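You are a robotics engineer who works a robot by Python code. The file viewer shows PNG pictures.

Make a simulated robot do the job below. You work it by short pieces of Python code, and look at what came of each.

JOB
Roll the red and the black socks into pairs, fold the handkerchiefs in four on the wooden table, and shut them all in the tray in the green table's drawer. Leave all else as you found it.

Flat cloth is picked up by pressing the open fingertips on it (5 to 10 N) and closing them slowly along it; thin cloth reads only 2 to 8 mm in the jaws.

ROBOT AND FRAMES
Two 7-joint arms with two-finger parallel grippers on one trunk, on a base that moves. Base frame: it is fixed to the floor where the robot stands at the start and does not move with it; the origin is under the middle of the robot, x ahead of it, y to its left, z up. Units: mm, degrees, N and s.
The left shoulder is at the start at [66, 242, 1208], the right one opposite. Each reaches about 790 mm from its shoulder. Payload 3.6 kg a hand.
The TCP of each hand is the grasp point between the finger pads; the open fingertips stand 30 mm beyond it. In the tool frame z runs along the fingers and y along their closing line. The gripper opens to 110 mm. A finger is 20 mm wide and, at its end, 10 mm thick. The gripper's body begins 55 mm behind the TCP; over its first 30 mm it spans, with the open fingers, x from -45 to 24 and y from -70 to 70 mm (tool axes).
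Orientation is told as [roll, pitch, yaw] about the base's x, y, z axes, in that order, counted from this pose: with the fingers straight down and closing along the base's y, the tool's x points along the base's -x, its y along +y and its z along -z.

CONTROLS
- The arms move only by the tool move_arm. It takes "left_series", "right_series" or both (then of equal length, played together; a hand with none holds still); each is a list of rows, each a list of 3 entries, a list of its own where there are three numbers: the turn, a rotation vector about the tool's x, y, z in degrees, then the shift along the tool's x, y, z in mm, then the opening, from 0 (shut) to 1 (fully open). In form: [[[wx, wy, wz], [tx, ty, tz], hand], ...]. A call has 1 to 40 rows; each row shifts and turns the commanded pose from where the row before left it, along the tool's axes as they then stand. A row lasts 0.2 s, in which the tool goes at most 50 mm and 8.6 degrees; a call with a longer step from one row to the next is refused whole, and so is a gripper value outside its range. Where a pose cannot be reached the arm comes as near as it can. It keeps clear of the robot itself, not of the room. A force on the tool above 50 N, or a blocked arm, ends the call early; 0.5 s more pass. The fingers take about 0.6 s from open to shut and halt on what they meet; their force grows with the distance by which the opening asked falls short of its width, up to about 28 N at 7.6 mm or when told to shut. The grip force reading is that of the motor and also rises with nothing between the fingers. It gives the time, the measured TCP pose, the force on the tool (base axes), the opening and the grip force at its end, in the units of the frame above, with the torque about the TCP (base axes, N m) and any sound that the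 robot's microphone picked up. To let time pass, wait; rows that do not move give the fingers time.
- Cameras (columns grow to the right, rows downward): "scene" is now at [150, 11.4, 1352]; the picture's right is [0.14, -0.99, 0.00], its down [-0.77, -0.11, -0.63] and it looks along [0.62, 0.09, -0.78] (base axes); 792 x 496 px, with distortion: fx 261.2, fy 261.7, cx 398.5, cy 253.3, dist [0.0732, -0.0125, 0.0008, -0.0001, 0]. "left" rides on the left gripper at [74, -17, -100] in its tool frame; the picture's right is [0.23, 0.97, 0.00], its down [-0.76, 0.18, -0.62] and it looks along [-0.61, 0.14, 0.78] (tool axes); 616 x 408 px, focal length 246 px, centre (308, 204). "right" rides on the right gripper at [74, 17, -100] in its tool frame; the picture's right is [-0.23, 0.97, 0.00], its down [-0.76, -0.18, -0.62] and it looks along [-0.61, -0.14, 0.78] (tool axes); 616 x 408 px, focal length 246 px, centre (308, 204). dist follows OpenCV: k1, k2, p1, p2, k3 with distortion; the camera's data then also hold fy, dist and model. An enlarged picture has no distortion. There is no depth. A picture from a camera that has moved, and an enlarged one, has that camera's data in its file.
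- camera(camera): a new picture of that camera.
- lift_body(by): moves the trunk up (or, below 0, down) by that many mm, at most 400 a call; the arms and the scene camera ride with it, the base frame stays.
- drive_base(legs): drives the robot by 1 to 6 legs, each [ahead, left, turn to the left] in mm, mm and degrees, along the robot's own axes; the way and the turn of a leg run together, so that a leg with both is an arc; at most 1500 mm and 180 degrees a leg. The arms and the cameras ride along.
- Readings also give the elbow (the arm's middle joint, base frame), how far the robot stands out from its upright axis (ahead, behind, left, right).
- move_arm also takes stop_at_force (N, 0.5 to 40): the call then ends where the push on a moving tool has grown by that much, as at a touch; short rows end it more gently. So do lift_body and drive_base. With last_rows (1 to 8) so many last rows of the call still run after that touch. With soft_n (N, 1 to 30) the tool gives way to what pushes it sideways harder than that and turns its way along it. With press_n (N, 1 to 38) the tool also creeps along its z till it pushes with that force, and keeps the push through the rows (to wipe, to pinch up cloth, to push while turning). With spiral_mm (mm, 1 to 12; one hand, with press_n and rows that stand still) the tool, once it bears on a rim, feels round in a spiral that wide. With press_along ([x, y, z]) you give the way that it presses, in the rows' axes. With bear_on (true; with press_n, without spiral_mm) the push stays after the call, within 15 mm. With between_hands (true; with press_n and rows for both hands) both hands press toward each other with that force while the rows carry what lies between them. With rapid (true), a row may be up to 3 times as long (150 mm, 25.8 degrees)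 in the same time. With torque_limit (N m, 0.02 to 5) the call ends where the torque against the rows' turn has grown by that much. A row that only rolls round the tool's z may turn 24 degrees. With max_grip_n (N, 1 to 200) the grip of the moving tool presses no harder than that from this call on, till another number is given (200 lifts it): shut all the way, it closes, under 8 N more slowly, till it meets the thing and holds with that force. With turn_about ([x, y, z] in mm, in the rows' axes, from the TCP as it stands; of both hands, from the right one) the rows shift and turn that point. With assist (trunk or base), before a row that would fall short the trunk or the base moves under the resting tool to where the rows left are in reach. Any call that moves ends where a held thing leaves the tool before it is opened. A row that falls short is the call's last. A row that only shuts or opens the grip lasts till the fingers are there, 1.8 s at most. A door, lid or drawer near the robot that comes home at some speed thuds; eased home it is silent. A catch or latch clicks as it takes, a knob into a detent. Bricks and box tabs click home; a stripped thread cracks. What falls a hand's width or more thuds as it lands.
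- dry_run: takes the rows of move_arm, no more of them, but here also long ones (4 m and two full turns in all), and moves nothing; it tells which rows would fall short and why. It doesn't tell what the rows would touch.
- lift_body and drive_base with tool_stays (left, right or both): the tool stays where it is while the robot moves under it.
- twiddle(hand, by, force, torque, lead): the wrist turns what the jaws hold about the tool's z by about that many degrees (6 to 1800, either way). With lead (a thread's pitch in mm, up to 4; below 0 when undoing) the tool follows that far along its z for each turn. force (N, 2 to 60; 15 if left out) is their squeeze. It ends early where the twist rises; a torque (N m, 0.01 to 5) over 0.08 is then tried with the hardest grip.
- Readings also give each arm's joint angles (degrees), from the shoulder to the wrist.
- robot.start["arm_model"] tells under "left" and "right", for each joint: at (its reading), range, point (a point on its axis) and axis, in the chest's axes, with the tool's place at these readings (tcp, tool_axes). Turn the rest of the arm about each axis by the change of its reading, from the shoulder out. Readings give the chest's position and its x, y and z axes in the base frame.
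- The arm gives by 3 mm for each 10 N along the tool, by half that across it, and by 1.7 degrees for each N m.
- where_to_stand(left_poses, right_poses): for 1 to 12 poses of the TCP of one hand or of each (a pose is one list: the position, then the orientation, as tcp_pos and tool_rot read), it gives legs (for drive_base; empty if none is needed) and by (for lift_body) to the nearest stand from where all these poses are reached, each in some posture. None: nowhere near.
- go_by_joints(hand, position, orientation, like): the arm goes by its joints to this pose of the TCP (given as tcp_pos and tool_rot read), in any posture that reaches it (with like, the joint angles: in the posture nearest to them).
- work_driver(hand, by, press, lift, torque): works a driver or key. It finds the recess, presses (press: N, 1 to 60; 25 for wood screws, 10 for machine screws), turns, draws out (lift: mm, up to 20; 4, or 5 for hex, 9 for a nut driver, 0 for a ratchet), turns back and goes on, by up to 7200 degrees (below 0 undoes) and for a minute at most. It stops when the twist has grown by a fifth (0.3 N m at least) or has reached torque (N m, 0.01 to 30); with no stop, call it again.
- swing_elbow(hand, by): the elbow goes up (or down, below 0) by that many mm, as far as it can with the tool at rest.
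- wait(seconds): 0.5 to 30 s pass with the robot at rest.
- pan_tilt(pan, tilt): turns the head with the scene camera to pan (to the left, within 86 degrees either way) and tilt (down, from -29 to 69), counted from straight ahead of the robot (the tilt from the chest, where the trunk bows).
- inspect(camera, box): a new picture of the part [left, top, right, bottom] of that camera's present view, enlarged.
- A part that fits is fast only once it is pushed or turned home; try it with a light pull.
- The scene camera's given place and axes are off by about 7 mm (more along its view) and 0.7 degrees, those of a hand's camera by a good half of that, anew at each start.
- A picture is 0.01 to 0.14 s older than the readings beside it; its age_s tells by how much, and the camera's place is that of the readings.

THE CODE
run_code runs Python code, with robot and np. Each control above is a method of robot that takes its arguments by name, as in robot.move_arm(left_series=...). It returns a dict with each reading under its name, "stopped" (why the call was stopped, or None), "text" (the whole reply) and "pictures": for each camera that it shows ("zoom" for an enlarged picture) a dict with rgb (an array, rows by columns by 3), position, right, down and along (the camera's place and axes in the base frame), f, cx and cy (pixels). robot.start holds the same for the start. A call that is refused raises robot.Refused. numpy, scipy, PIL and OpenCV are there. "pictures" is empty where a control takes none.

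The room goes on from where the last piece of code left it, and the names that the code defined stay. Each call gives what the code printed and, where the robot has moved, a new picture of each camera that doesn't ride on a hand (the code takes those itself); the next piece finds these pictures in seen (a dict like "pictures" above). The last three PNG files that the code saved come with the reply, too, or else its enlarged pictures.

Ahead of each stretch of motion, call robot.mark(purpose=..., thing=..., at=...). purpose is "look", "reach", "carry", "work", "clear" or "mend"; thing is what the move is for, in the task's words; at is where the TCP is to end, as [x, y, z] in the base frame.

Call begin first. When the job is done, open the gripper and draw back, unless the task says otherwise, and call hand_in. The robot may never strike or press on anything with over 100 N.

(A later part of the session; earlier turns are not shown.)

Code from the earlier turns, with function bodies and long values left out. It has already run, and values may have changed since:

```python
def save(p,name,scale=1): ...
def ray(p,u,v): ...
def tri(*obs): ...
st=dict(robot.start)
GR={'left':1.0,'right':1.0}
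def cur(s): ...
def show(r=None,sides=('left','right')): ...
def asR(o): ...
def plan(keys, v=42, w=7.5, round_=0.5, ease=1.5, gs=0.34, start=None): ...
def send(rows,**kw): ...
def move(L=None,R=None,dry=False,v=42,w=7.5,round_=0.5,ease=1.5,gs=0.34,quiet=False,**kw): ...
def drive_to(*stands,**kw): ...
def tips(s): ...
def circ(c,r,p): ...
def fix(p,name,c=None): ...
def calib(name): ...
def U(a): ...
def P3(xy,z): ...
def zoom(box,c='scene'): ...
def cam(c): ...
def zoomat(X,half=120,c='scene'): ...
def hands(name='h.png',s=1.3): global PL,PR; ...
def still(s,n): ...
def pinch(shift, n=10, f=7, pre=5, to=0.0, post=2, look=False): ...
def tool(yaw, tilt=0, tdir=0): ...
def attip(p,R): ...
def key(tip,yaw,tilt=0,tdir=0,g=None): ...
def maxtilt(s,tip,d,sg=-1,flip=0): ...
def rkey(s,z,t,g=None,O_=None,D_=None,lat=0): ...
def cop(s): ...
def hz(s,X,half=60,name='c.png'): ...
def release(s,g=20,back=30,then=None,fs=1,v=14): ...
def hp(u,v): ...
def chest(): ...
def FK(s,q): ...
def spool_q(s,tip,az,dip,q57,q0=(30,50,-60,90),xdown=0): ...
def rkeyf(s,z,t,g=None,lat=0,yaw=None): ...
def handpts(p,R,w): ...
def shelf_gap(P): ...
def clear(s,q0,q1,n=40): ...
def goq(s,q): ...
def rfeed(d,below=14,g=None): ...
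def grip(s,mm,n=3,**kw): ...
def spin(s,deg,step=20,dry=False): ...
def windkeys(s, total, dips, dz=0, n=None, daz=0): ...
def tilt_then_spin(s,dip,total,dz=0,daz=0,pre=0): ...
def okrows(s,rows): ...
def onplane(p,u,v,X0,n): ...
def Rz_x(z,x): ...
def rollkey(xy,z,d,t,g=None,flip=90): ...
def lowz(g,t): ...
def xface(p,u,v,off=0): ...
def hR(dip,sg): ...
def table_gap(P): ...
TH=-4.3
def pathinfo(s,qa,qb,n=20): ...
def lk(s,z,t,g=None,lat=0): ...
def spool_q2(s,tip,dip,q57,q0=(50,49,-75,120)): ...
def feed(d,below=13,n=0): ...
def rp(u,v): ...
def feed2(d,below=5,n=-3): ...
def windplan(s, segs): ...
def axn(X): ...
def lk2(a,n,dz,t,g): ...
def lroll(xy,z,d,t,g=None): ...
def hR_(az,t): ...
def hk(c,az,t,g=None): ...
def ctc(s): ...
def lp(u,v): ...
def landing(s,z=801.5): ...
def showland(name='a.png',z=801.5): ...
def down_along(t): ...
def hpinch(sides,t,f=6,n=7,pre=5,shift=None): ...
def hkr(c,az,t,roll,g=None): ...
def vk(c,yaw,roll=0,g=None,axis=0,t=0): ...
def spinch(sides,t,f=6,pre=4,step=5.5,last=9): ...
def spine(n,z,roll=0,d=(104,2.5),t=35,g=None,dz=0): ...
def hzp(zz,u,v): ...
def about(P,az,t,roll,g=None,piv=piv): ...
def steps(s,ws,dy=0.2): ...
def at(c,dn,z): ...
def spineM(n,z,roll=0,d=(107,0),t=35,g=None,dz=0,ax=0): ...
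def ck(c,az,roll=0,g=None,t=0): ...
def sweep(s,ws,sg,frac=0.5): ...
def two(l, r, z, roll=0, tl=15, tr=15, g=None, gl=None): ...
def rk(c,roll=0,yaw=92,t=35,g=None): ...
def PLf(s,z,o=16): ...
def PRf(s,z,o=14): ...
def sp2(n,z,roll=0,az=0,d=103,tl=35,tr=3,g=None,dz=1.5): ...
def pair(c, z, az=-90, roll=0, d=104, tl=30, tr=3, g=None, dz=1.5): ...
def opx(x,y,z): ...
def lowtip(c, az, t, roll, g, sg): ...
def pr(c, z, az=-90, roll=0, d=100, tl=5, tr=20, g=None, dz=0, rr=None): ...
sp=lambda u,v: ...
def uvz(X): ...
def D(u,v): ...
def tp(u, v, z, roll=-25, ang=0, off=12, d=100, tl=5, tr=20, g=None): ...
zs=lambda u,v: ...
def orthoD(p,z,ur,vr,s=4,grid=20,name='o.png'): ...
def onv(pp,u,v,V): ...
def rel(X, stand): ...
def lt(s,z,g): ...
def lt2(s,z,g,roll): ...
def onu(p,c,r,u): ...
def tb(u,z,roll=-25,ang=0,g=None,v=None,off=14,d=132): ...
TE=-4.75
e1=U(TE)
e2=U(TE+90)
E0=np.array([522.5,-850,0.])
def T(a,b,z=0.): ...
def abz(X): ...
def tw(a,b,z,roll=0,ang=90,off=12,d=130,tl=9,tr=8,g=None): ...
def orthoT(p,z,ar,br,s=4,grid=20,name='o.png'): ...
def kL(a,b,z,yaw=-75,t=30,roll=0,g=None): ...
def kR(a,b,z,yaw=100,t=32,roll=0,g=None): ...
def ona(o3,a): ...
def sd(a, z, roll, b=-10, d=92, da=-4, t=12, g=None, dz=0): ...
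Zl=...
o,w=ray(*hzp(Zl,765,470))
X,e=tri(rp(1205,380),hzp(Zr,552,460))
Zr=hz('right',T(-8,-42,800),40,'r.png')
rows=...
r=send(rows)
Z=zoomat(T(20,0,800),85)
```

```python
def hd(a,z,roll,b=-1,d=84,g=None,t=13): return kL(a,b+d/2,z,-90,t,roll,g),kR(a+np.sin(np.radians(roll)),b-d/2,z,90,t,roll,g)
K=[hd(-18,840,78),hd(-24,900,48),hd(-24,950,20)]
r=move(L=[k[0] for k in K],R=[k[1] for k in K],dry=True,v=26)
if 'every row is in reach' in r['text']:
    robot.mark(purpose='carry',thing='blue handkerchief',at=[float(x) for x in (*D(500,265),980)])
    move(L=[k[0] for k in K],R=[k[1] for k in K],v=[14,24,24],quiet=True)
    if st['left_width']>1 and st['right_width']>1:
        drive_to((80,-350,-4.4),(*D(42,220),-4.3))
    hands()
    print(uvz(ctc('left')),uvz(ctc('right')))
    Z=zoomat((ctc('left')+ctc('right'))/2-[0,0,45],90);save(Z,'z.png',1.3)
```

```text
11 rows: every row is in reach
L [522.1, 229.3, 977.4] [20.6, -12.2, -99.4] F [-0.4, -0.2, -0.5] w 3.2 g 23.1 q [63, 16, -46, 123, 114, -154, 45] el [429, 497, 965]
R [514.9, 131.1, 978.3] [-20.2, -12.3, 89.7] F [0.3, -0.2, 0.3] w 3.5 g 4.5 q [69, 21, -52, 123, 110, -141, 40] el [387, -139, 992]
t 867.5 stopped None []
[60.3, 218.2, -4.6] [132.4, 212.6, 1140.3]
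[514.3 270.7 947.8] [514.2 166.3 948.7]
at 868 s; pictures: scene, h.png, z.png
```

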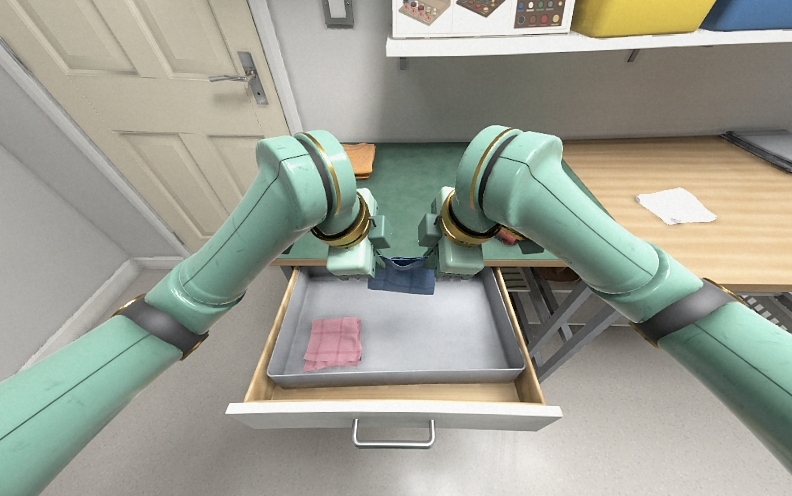

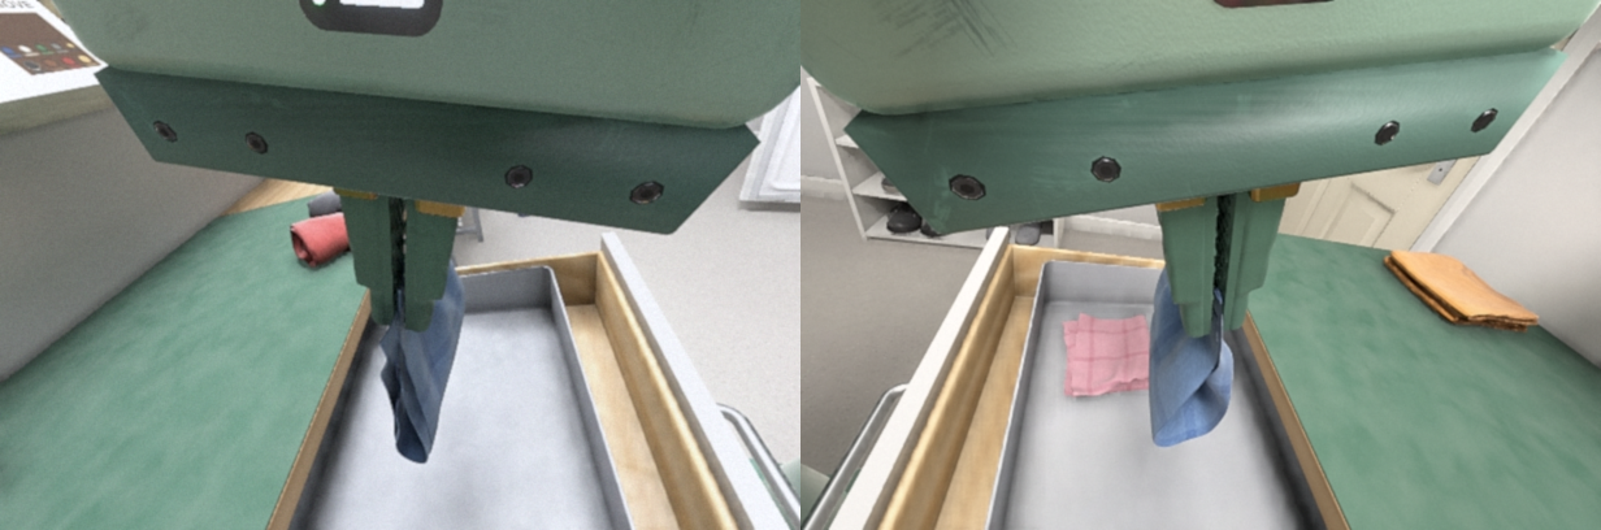

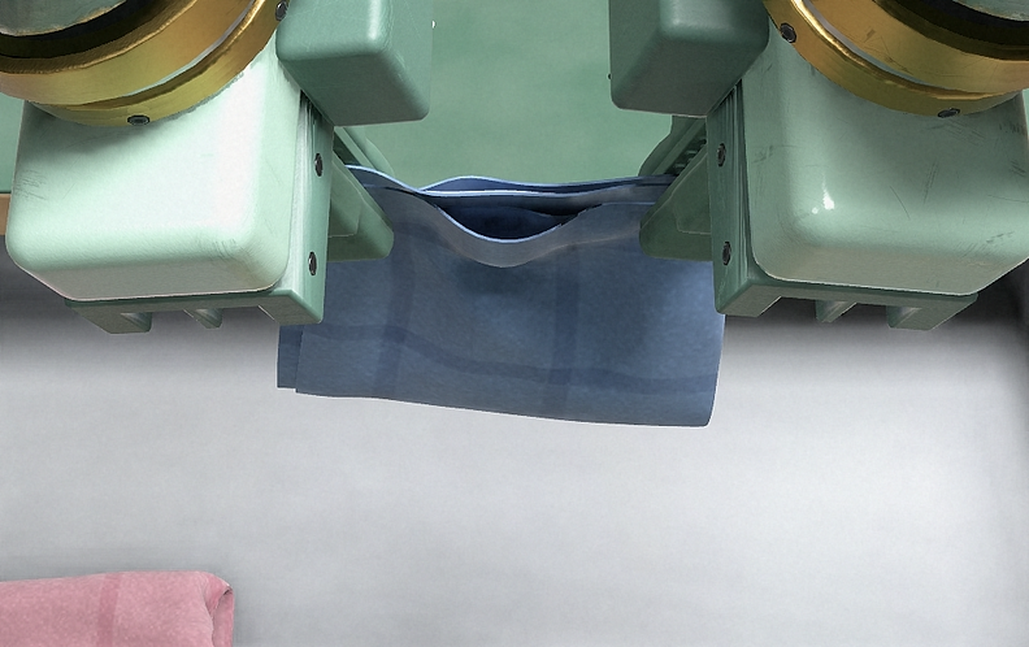

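```python
def td(u,v,z,roll,d=84,g=None,t=13):
    ax=-90+TH
    return vk((*D(u,v+d/2),z),ax,roll,g,axis=ax,t=t),vk((*D(u,v-d/2),z),ax+180,roll,g,axis=ax,t=t)
V0=222
K=[td(575,V0,870,20),td(596,V0,790,20),td(582,V0,760,21),td(550,V0,728,21),td(515,V0,702,21),td(492,V0,690,20)]
for k in K:
    P=handpts(k[0][0],k[0][1],10);Q=np.array([uvz(p) for p in P]);print(round(float(table_gap(P).min())),Q[4:12][np.argmin(Q[4:12,2])].round(),end=' | ')
r=move(L=[k[0] for k in K],R=[k[1] for k in K],dry=True,v=[28,26,18,16,14,12])
if 'every row is in reach' in r['text']:
    robot.mark(purpose='carry',thing='blue handkerchief',at=K[-1][0][0].tolist())
    move(L=[k[0] for k in K],R=[k[1] for k in K],v=[28,26,18,16,14,12])
    hands()
    Zl=hz('left',(*D(535,280),672),60,'l.png');Zr=hz('right',(*D(535,170),672),60,'r.png')
```

```text
98 [481. 306. 918.] | 45 [502. 306. 838.] | 59 [487. 306. 806.] | 73 [455. 306. 774.] | 104 [420. 306. 748.] | 125 [398. 306. 738.] | 19 rows: every row is in reach
L [500.7, 233.8, 717.6] [20.6, -12.2, -98.9] F [-0.1, -0.5, -0.5] w 3.2 g 23.1 q [28, 18, -50, 108, 46, -97, -8] el [282, 520, 852]
R [494.0, 136.8, 717.8] [-20.6, -12.0, 90.1] F [0.3, -0.1, 0.3] w 3.5 g 4.3 q [31, 20, -55, 107, 48, -96, -6] el [245, -123, 860]
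t 872.2 stopped None ["left joints allow a turn about the tool's z of: [230.0, -90.0]", "right joints allow a turn about the tool's z of: [100.0, -230.0]"]
at 872 s; pictures: scene, h.png, l.png, r.png
```

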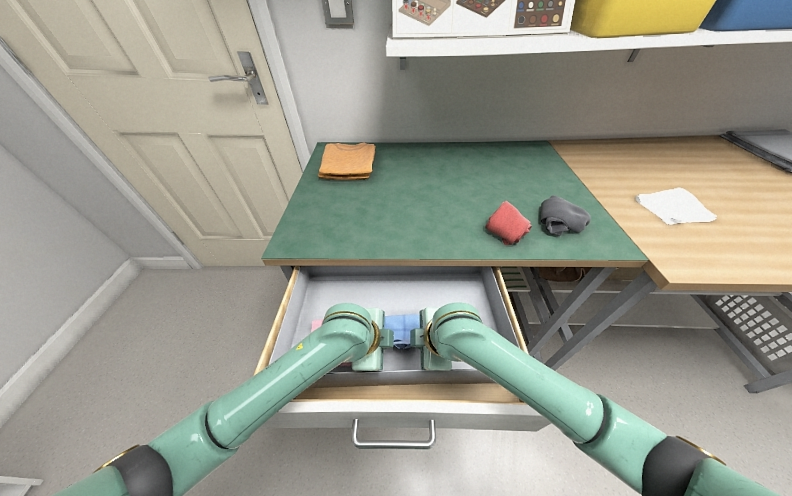

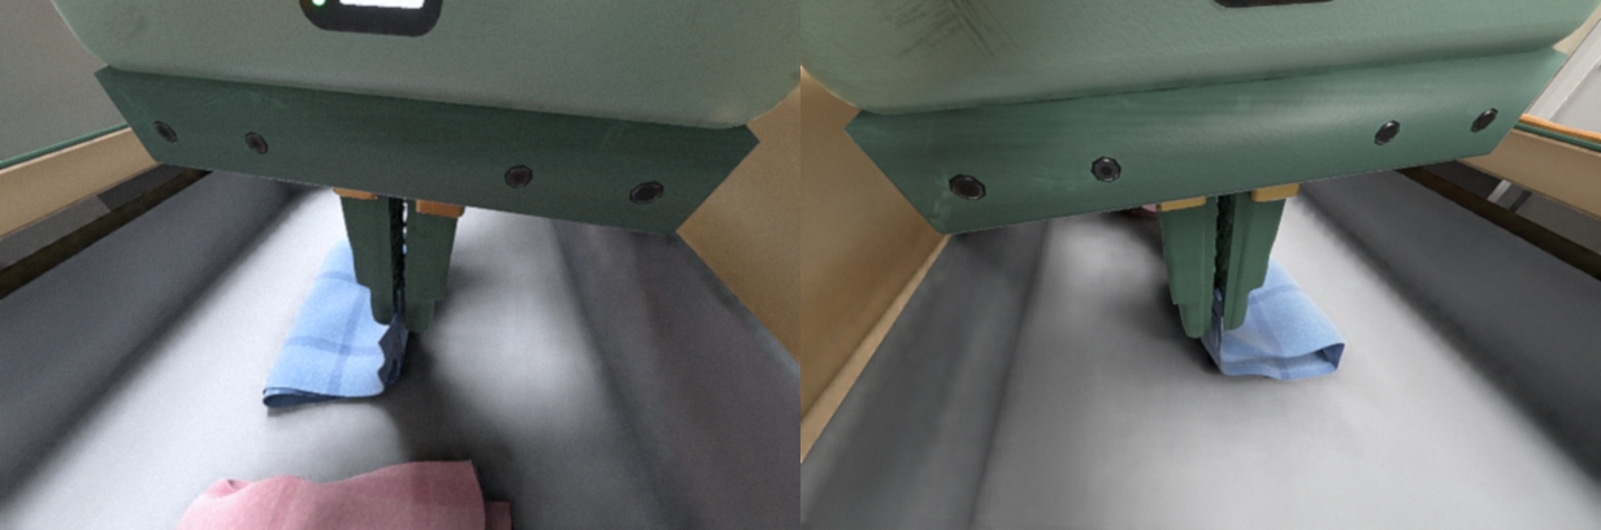

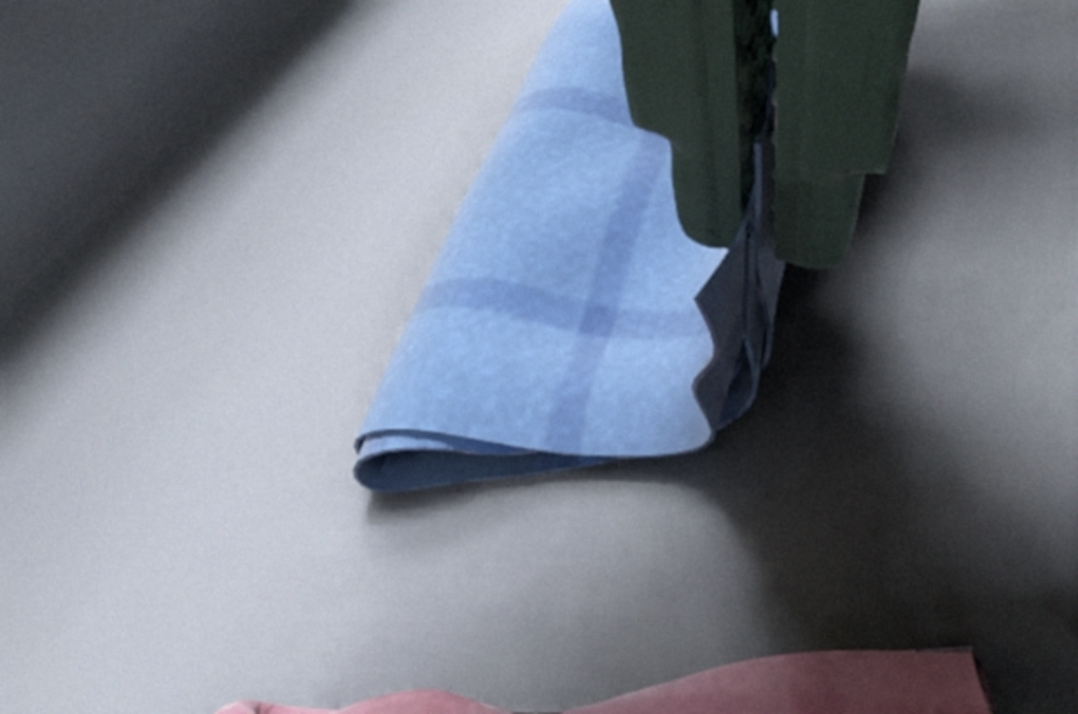

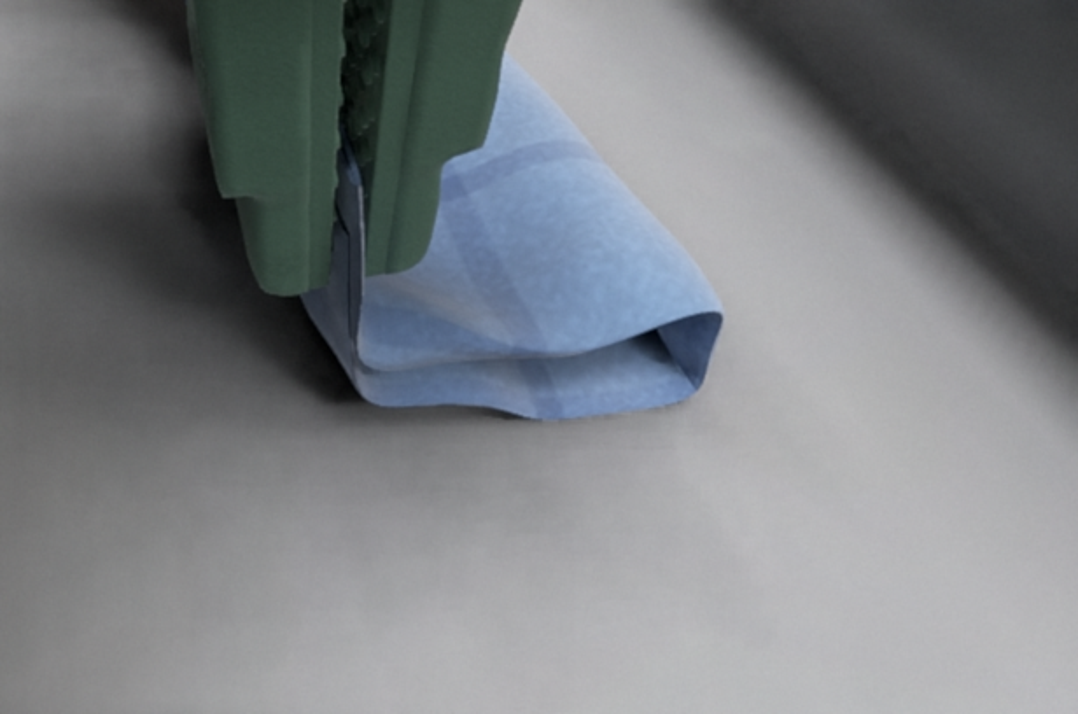

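```python
K=[td(481,V0,694,14,g=20),td(468,V0,697,8,g=44),td(464,V0,712,6,g=46),td(470,V0,760,0,d=100,g=46)]
for k in K:
    P=handpts(k[0][0],k[0][1],k[0][2]);Q=np.array([uvz(p) for p in P]);print(Q[4:12][np.argmin(Q[4:12,2])].round(),Q[:4,0].min().round(),end=' | ')
r=move(L=[k[0] for k in K],R=[k[1] for k in K],dry=True,v=[8,8,10,20],gs=0.08)
if 'every row is in reach' in r['text']:
    robot.mark(purpose='clear',thing='blue handkerchief',at=K[-1][0][0].tolist())
    move(L=[k[0] for k in K],R=[k[1] for k in K],v=[8,8,10,20],gs=0.08,round_=0.3)
    hands()
    Zl=hz('left',(*D(510,260),668),75,'l.png');Zr=hz('right',(*D(510,190),668),75,'r.png')
```

```text
[392. 306. 752.] 459.0 | [386. 306. 764.] 434.0 | [384. 306. 782.] 429.0 | [398. 314. 837.] 435.0 | 11 rows: every row is in reach
L [489.6, 242.8, 789.3] [-0.1, -13.1, -94.2] F [-0.1, 0.1, -0.6] w 44.2 g 0.1 q [38, 16, -44, 109, 90, -132, 14] el [334, 506, 874]
R [480.5, 128.9, 788.8] [0.0, -13.1, 86.0] F [0.4, -0.2, -0.2] w 44.5 g 0.1 q [42, 19, -50, 108, 90, -125, 13] el [298, -125, 889]
t 874.9 stopped None ["left joints allow a turn about the tool's z of: [180.0, -150.0]", "right joints allow a turn about the tool's z of: [150.0, -180.0]"]
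at 875 s; pictures: scene, h.png, l.png, r.png
```

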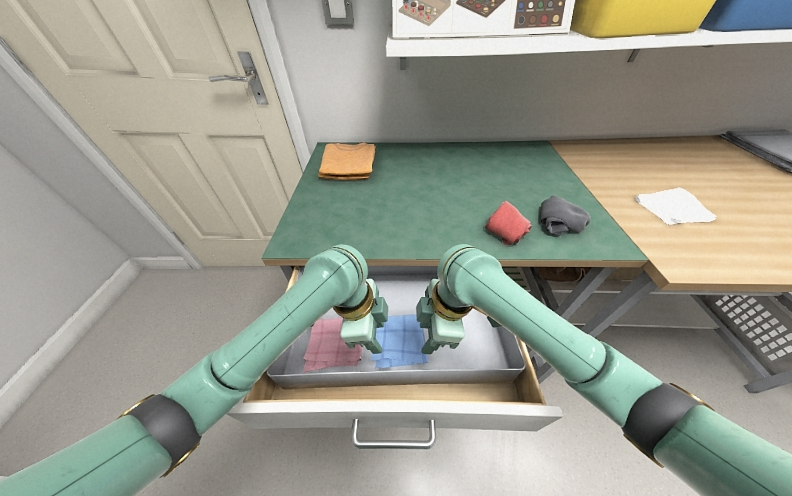

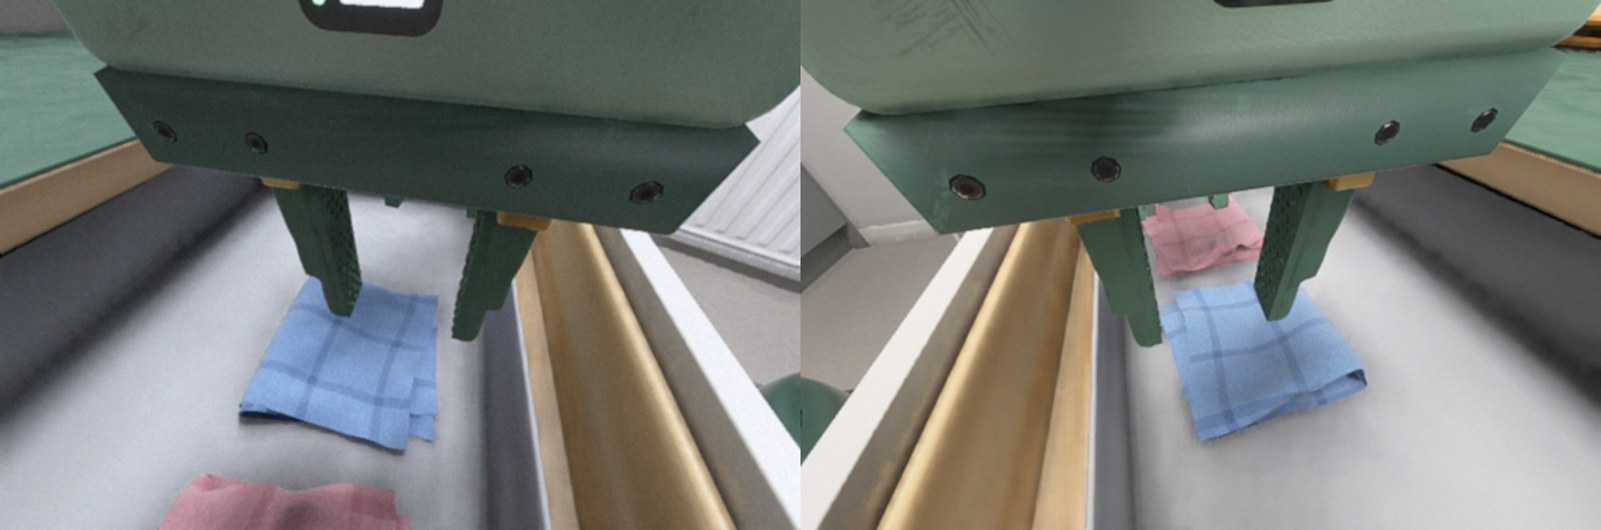

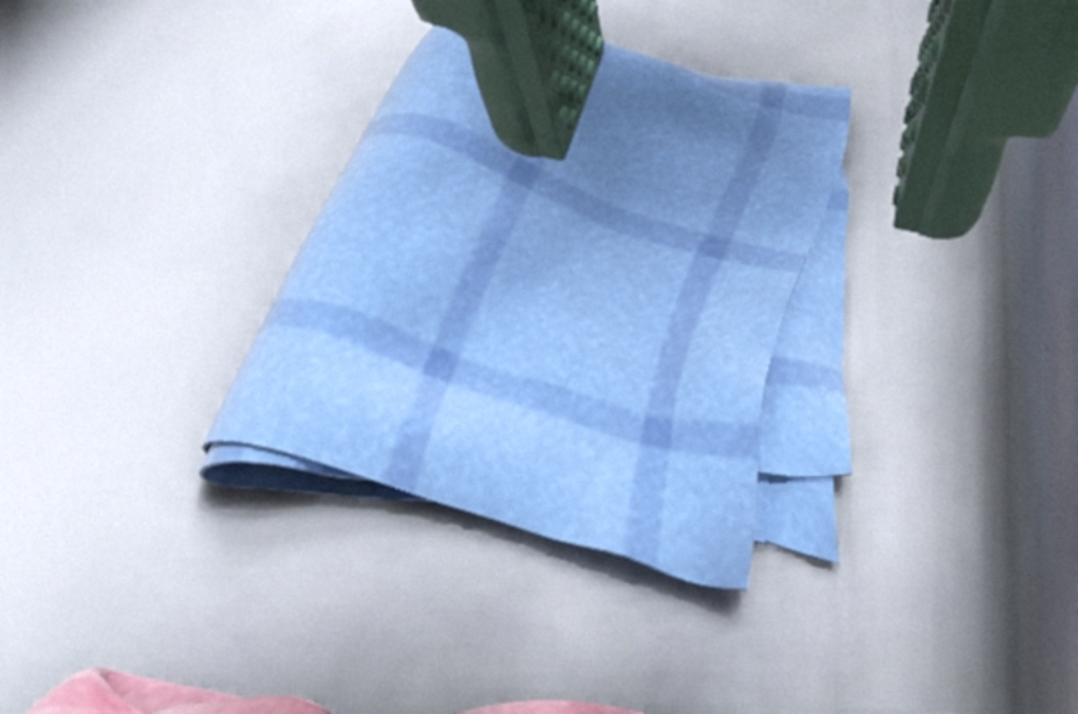

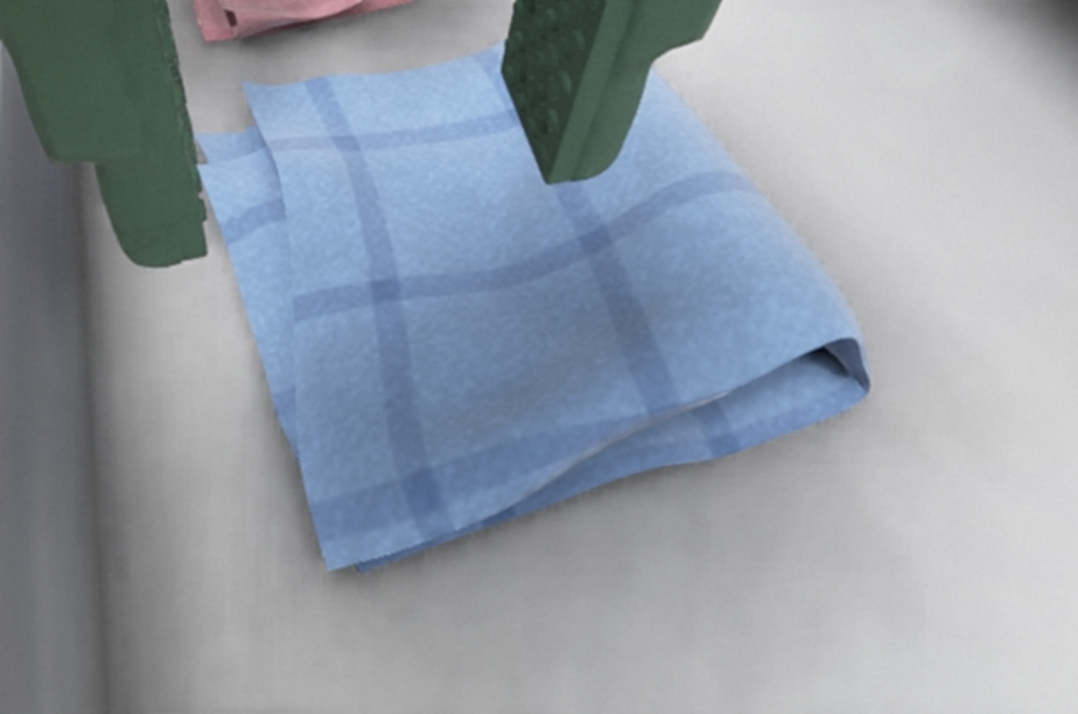

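```python
K=[td(453,V0,731,0,d=100,g=45),td(403,V0,731,0,d=100,g=45)]
r=move(L=[k[0] for k in K],R=[k[1] for k in K],dry=True,v=14)
if 'every row is in reach' in r['text']:
    robot.mark(purpose='mend',thing='tray',at=K[-1][0][0].tolist())
    move(L=[K[0][0]],R=[K[0][1]],v=16,quiet=True)
    r=move(L=[K[1][0]],R=[K[1][1]],v=6,stop_at_force=6)
    print(uvz(cur('left')[0]),uvz(cur('right')[0]))
    hands()
```

```text
8 rows: every row is in reach
L [422.7, 248.2, 759.9] [-0.1, -12.9, -94.2] F [0.0, 0.2, -0.3] w 44.2 g 0.0 q [27, 18, -46, 118, 81, -130, 16] el [280, 522, 852]
R [413.9, 134.7, 760.4] [0.0, -13.2, 85.5] F [1.5, -0.1, 1.2] w 44.2 g 0.0 q [33, 22, -53, 118, 81, -123, 17] el [250, -136, 867]
t 879.0 stopped None ["left joints allow a turn about the tool's z of: [190.0, -170.0]", "right joints allow a turn about the tool's z of: [160.0, -190.0]"]
[402.9 279.2 759.9] [402.6 165.4 760.4]
at 879 s; pictures: scene, h.png
```

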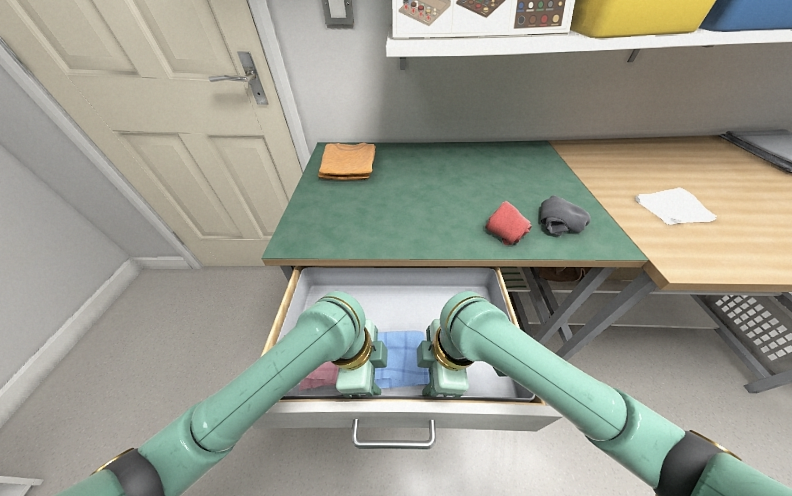

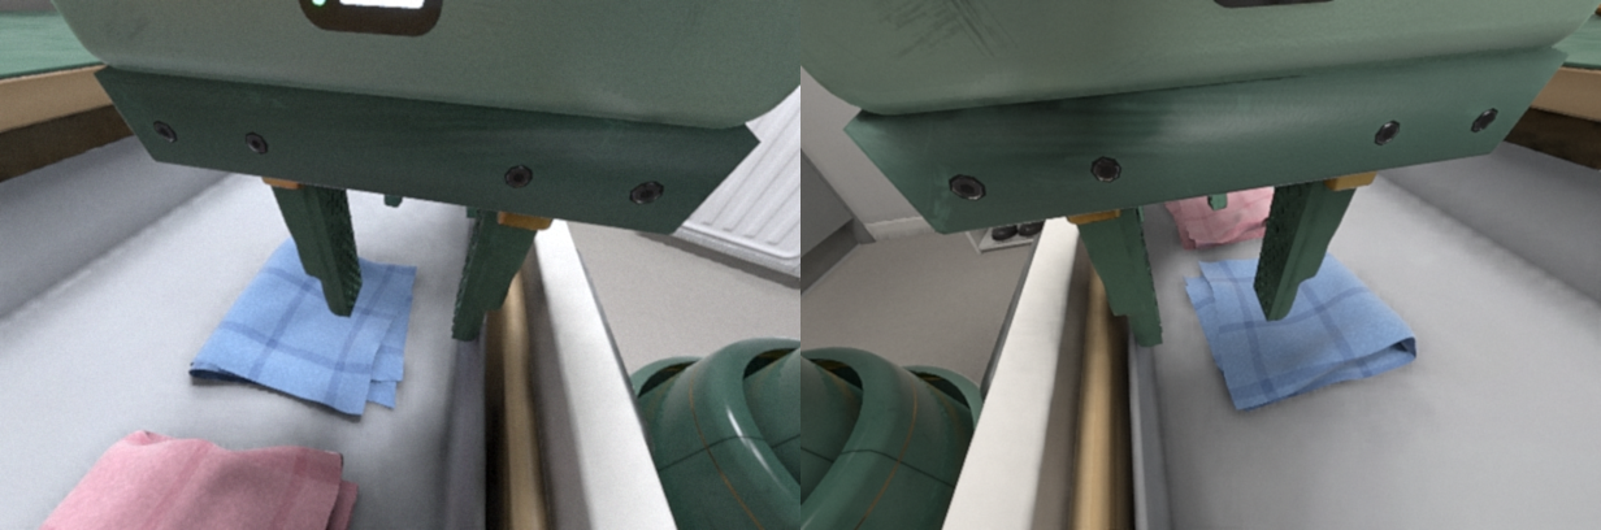

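```python
K=[td(412,V0,745,0,d=100,g=45),td(440,V0,815,4,d=130,g=50),td(480,V0,860,12,d=200,g=60)]
r=move(L=[k[0] for k in K],R=[k[1] for k in K],dry=True,v=[14,32,34])
if 'every row is in reach' in r['text']:
    robot.mark(purpose='clear',thing='tray',at=K[-1][0][0].tolist())
    move(L=[k[0] for k in K],R=[k[1] for k in K],v=[14,32,34],quiet=True)
    Z=zoomat((*D(500,235),670),200);orthoD(Z,665,(340,700),(-50,520),s=2,grid=50,name='o2.png')
    robot.mark(purpose='reach',thing='white handkerchief',at=T(-10,310,890).tolist())
    drive_to((*T(-450,215)[:2],TE))
    Z=zoomat(T(255,285,803),100);orthoT(Z,803,(160,350),(180,390),s=4.4)
```

```text
8 rows: every row is in reach
L [528.9, -527.1, 888.7] [12.3, -12.9, -97.5] F [-0.4, 0.2, -0.4] w 58.2 g 0.0 q [46, 27, -42, 127, 103, -140, 27] el [396, -257, 915]
R [512.9, -738.0, 888.2] [-12.1, -12.5, 88.4] F [0.4, 0.0, 0.4] w 58.5 g 0.1 q [50, 29, -47, 126, 101, -134, 26] el [346, -999, 931]
t 886.2 stopped None []
[94.8, -599.4, -4.9] [164.7, -604.8, 1140.3]
at 886 s; pictures: scene, o2.png, o.png
```

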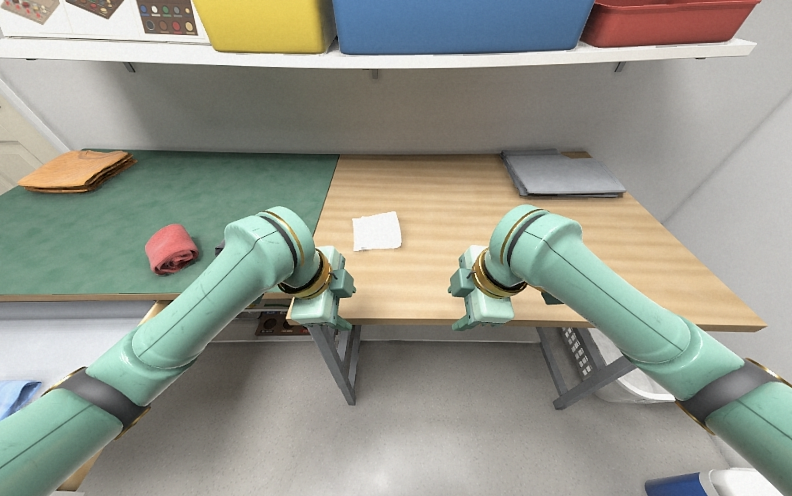

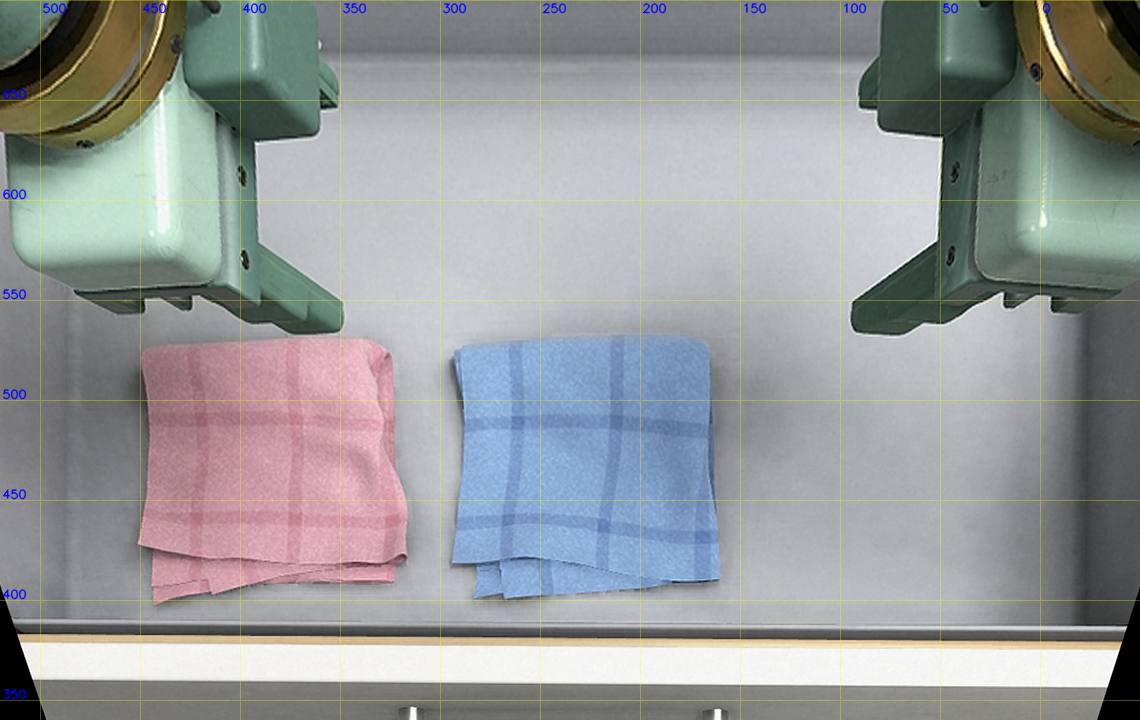

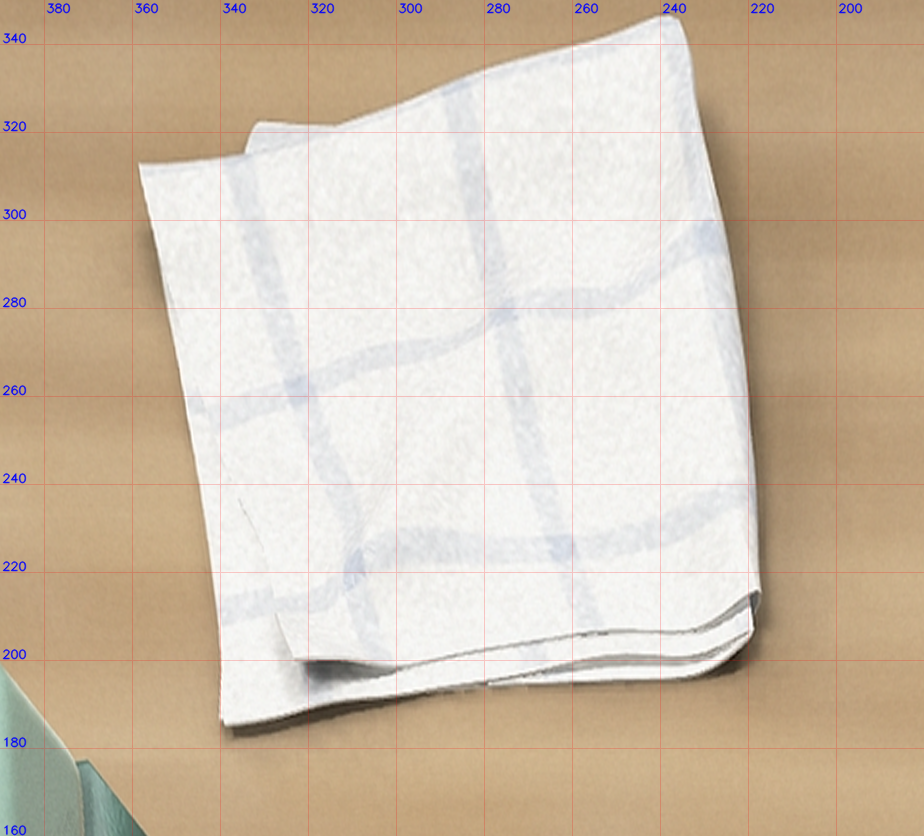

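```python
def pw(a,b,z,yaw,lean=0,g=76): return vk(T(a,b,z),yaw+TE,lean,g,axis=-90+TE)
KL=[pw(90,330,880,-100,14,66),pw(205,320,862,-125,20,72)]
KL2=[pw(250,287,830,-172,22),pw(258,283,807,-172,22),pw(180,262,805,-168,10),pw(100,235,805,-135,0),pw(32,212,805,-90,0)]
r=move(L=KL+KL2,dry=True,w=8.3)
if 'every row is in reach' in r['text']:
    robot.mark(purpose='reach',thing='white handkerchief',at=KL2[1][0].tolist())
    move(L=KL,w=8.3)
    Zl=hz('left',T(250,320,803),85,'l.png');hands()
```

```text
25 rows: every row is in reach
L [743.5, -548.5, 891.2] [16.3, 11.5, -128.0] F [-0.3, -0.5, -0.1] w 70.2 g 0.1 q [69, 11, -47, 75, 73, -118, -45] el [479, -351, 989]
t 888.1 stopped None ["left joints allow a turn about the tool's z of: [130.0, -250.0]"]
at 888 s; pictures: scene, l.png, h.png
```

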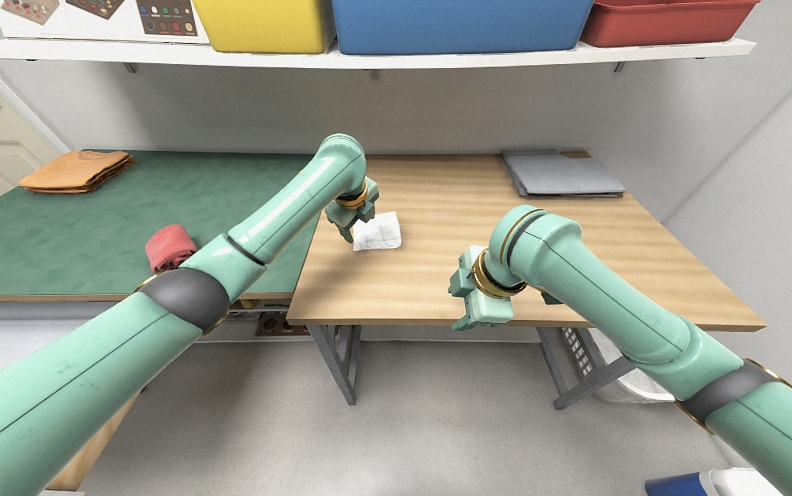

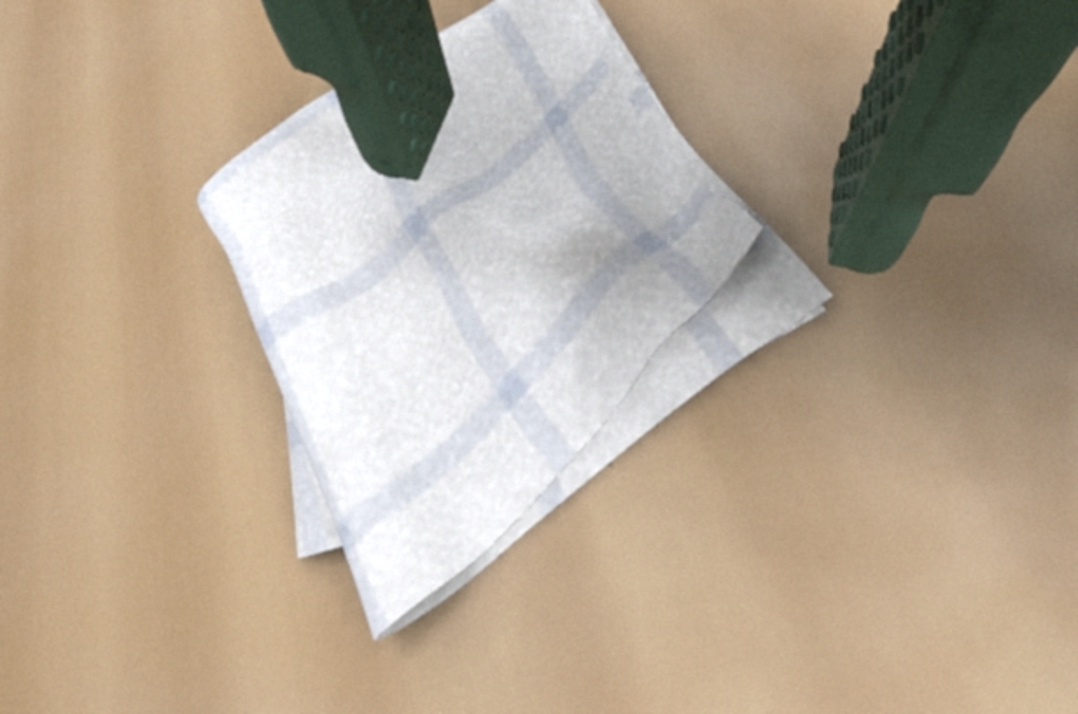

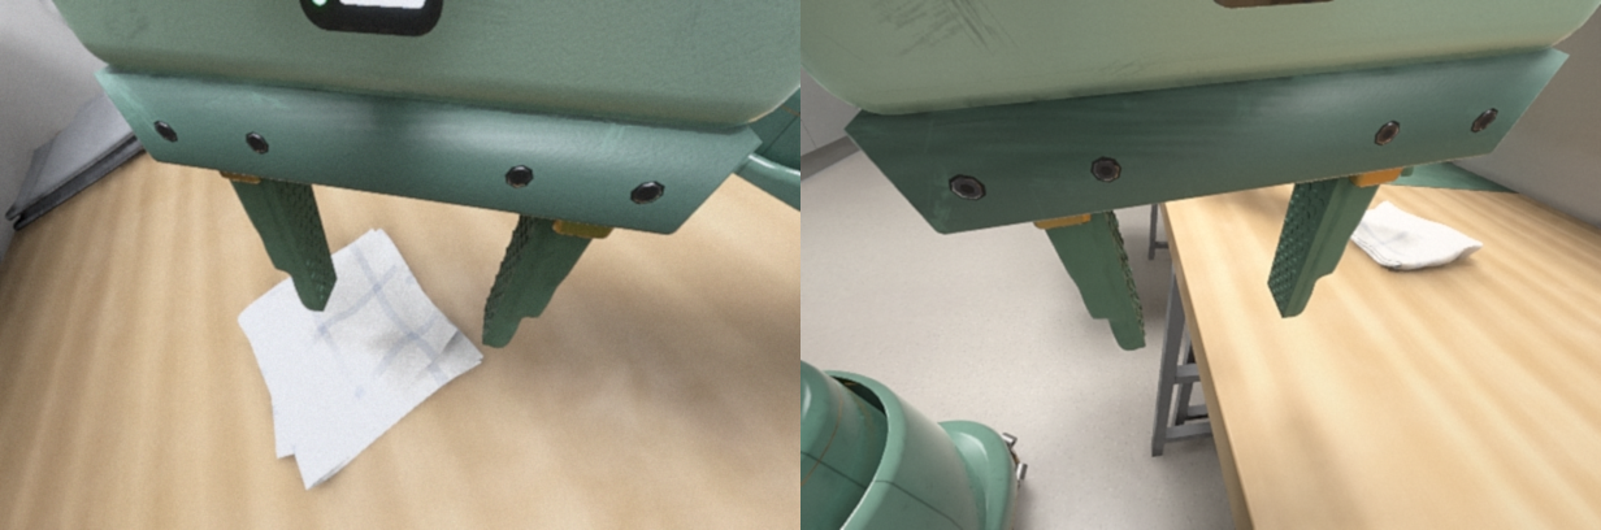

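```python
KA=[pw(255,280,835,-165,22,48),pw(268,274,812,-172,22,44)]
KB=[pw(185,256,810,-172,10,44),pw(125,240,808.5,-160,0,44),pw(70,224,808.5,-112,0,44),pw(38,215,808.5,-90,0,44)]
r=move(L=KA+KB,dry=True,w=8.3)
if 'every row is in reach' in r['text']:
    move(L=KA,v=[30,14],w=8.3,quiet=True)
    robot.mark(purpose='carry',thing='white handkerchief',at=KB[-1][0].tolist())
    rows,poses=plan({'left':KB},v=16,w=6)
    r=send({'left':still('left',4)+rows['left']},press_n=6);show(r,('left',))
    print(abz(cur('left')[0]+30*cur('left')[1][:,2]))
    Z=zoomat(T(20,215,803),95);orthoT(Z,803,(-70,120),(110,320),s=4.2);hands()
```

```text
20 rows: every row is in reach
L [583.2, -640.4, 833.3] [0.3, 0.2, -94.8] F [2.1, 0.8, 6.2] w 43.2 g 0.0 q [64, 5, -62, 85, 100, -135, 25] el [462, -385, 962]
t 895.9 stopped None ["left joints allow a turn about the tool's z of: [200.0, -150.0]"]
[ 43.3 214.  803.3]
at 896 s; pictures: scene, o.png, h.png
```

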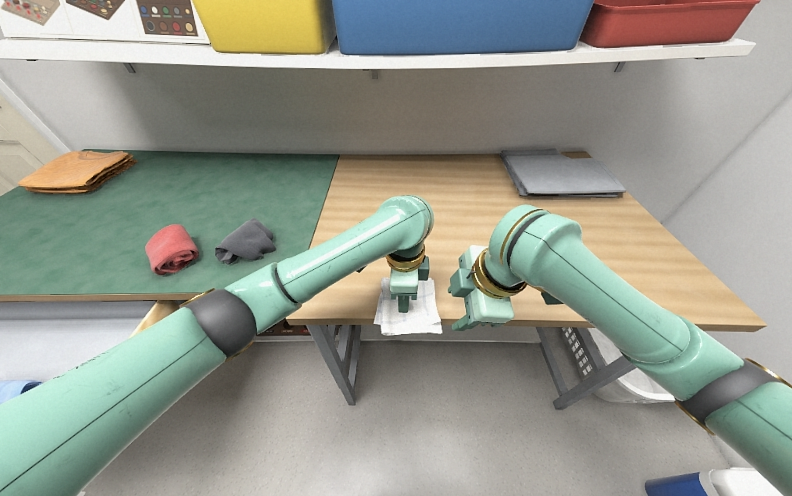

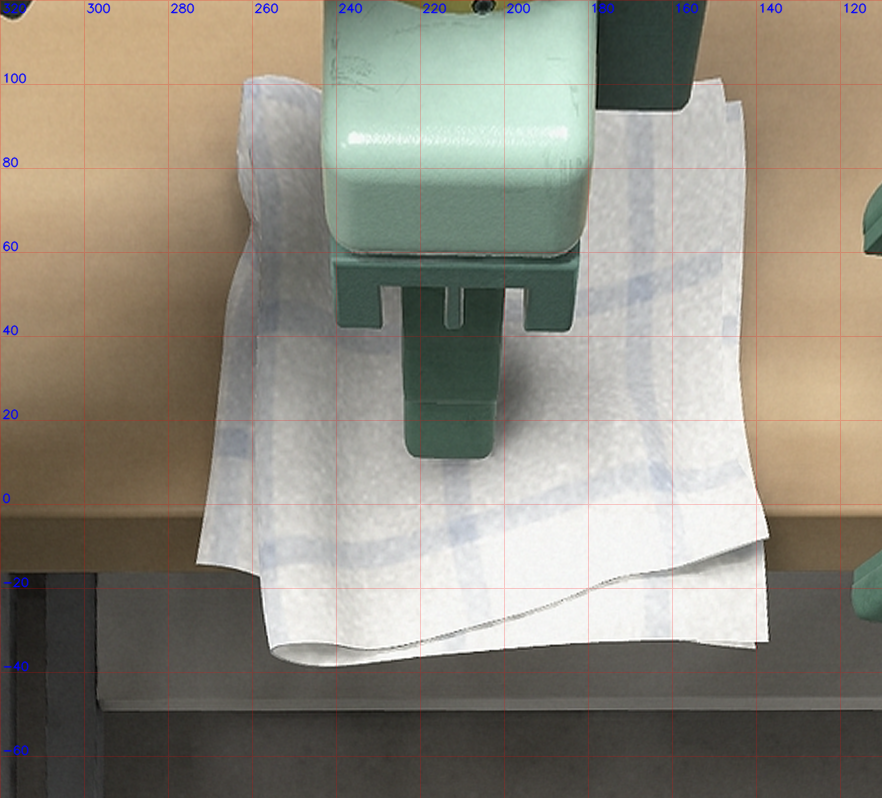

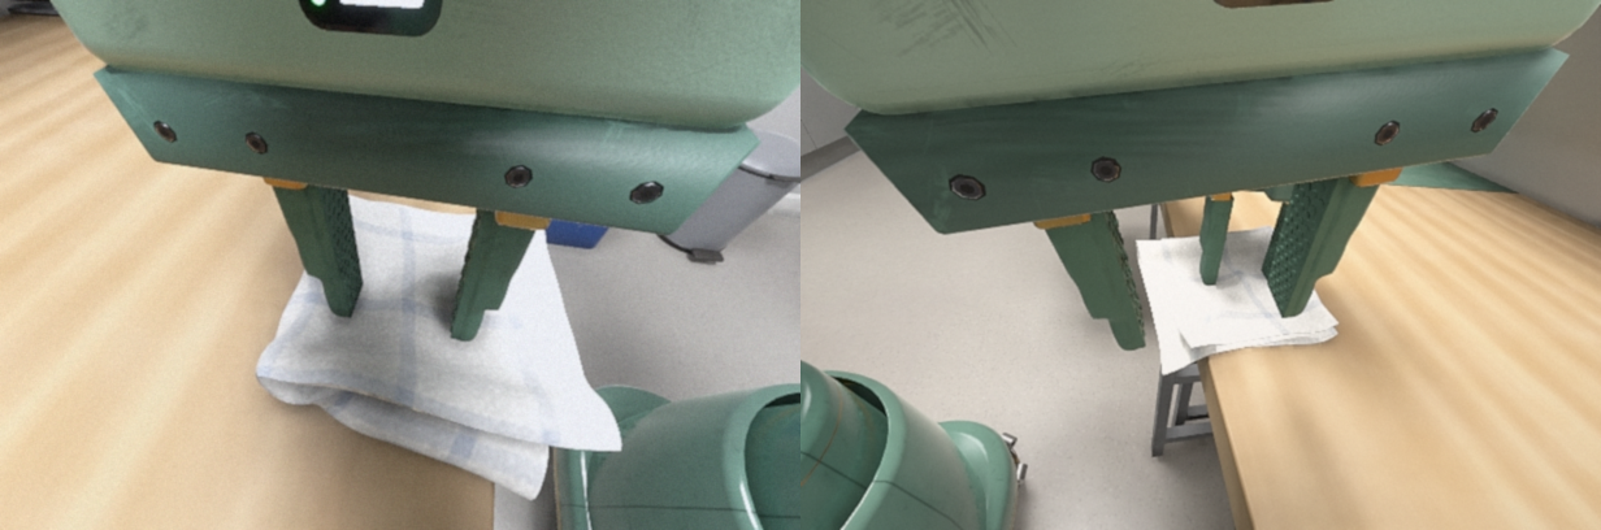

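```python
p0,R0=cur('left');dl=R0.T@(-10*e1+4*e2)/3
KL=[pw(31,219,828,-90,0,44),kL(-15,232,852,-90,6,30,48),kL(-62,246,835,-90,11,66,56),kL(-66,250,792,-90,13,90,62)]
KR=[kR(-18,115,860,90,13,14,60),kR(-35,130,856,90,13,34,60),kR(-62,152,835,90,13,66,60),kR(-66,158,792,90,13,90,62)]
robot.mark(purpose='carry',thing='white handkerchief',at=T(33,218,833).tolist())
r=send({'left':[[[0,0,0],dl.tolist(),GR['left']] for _ in range(3)]},press_n=6)
r=move(L=KL,R=KR,dry=True,v=[16,30,30,24],w=8.3)
if 'every row is in reach' in r['text']:
    robot.mark(purpose='reach',thing='white handkerchief',at=KL[-1][0].tolist())
    move(L=KL,R=KR,v=[16,30,30,24],w=8.3,round_=0.4)
    hands()
    Z=zoomat(T(20,210,800),90);save(Z,'z.png',1.3)
```

```text
15 rows: left hand would fall short: row 9, 10, 11, 12, 13, 14 (row 9: the arm would meet the robot's body; short by 9.0 mm and 5.0 degrees; another posture of the arm reaches the last pose; with assist the robot looks for a place from which the rows are in reach)
right hand would fall short: row 10, 11, 12, 13, 14 (row 10: the arm would meet the robot's body; short by 12.0 mm and 7.0 degrees; another posture of the arm reaches the last pose; with assist the robot looks for a place from which the rows are in reach)
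at 897 s; pictures: scene
```

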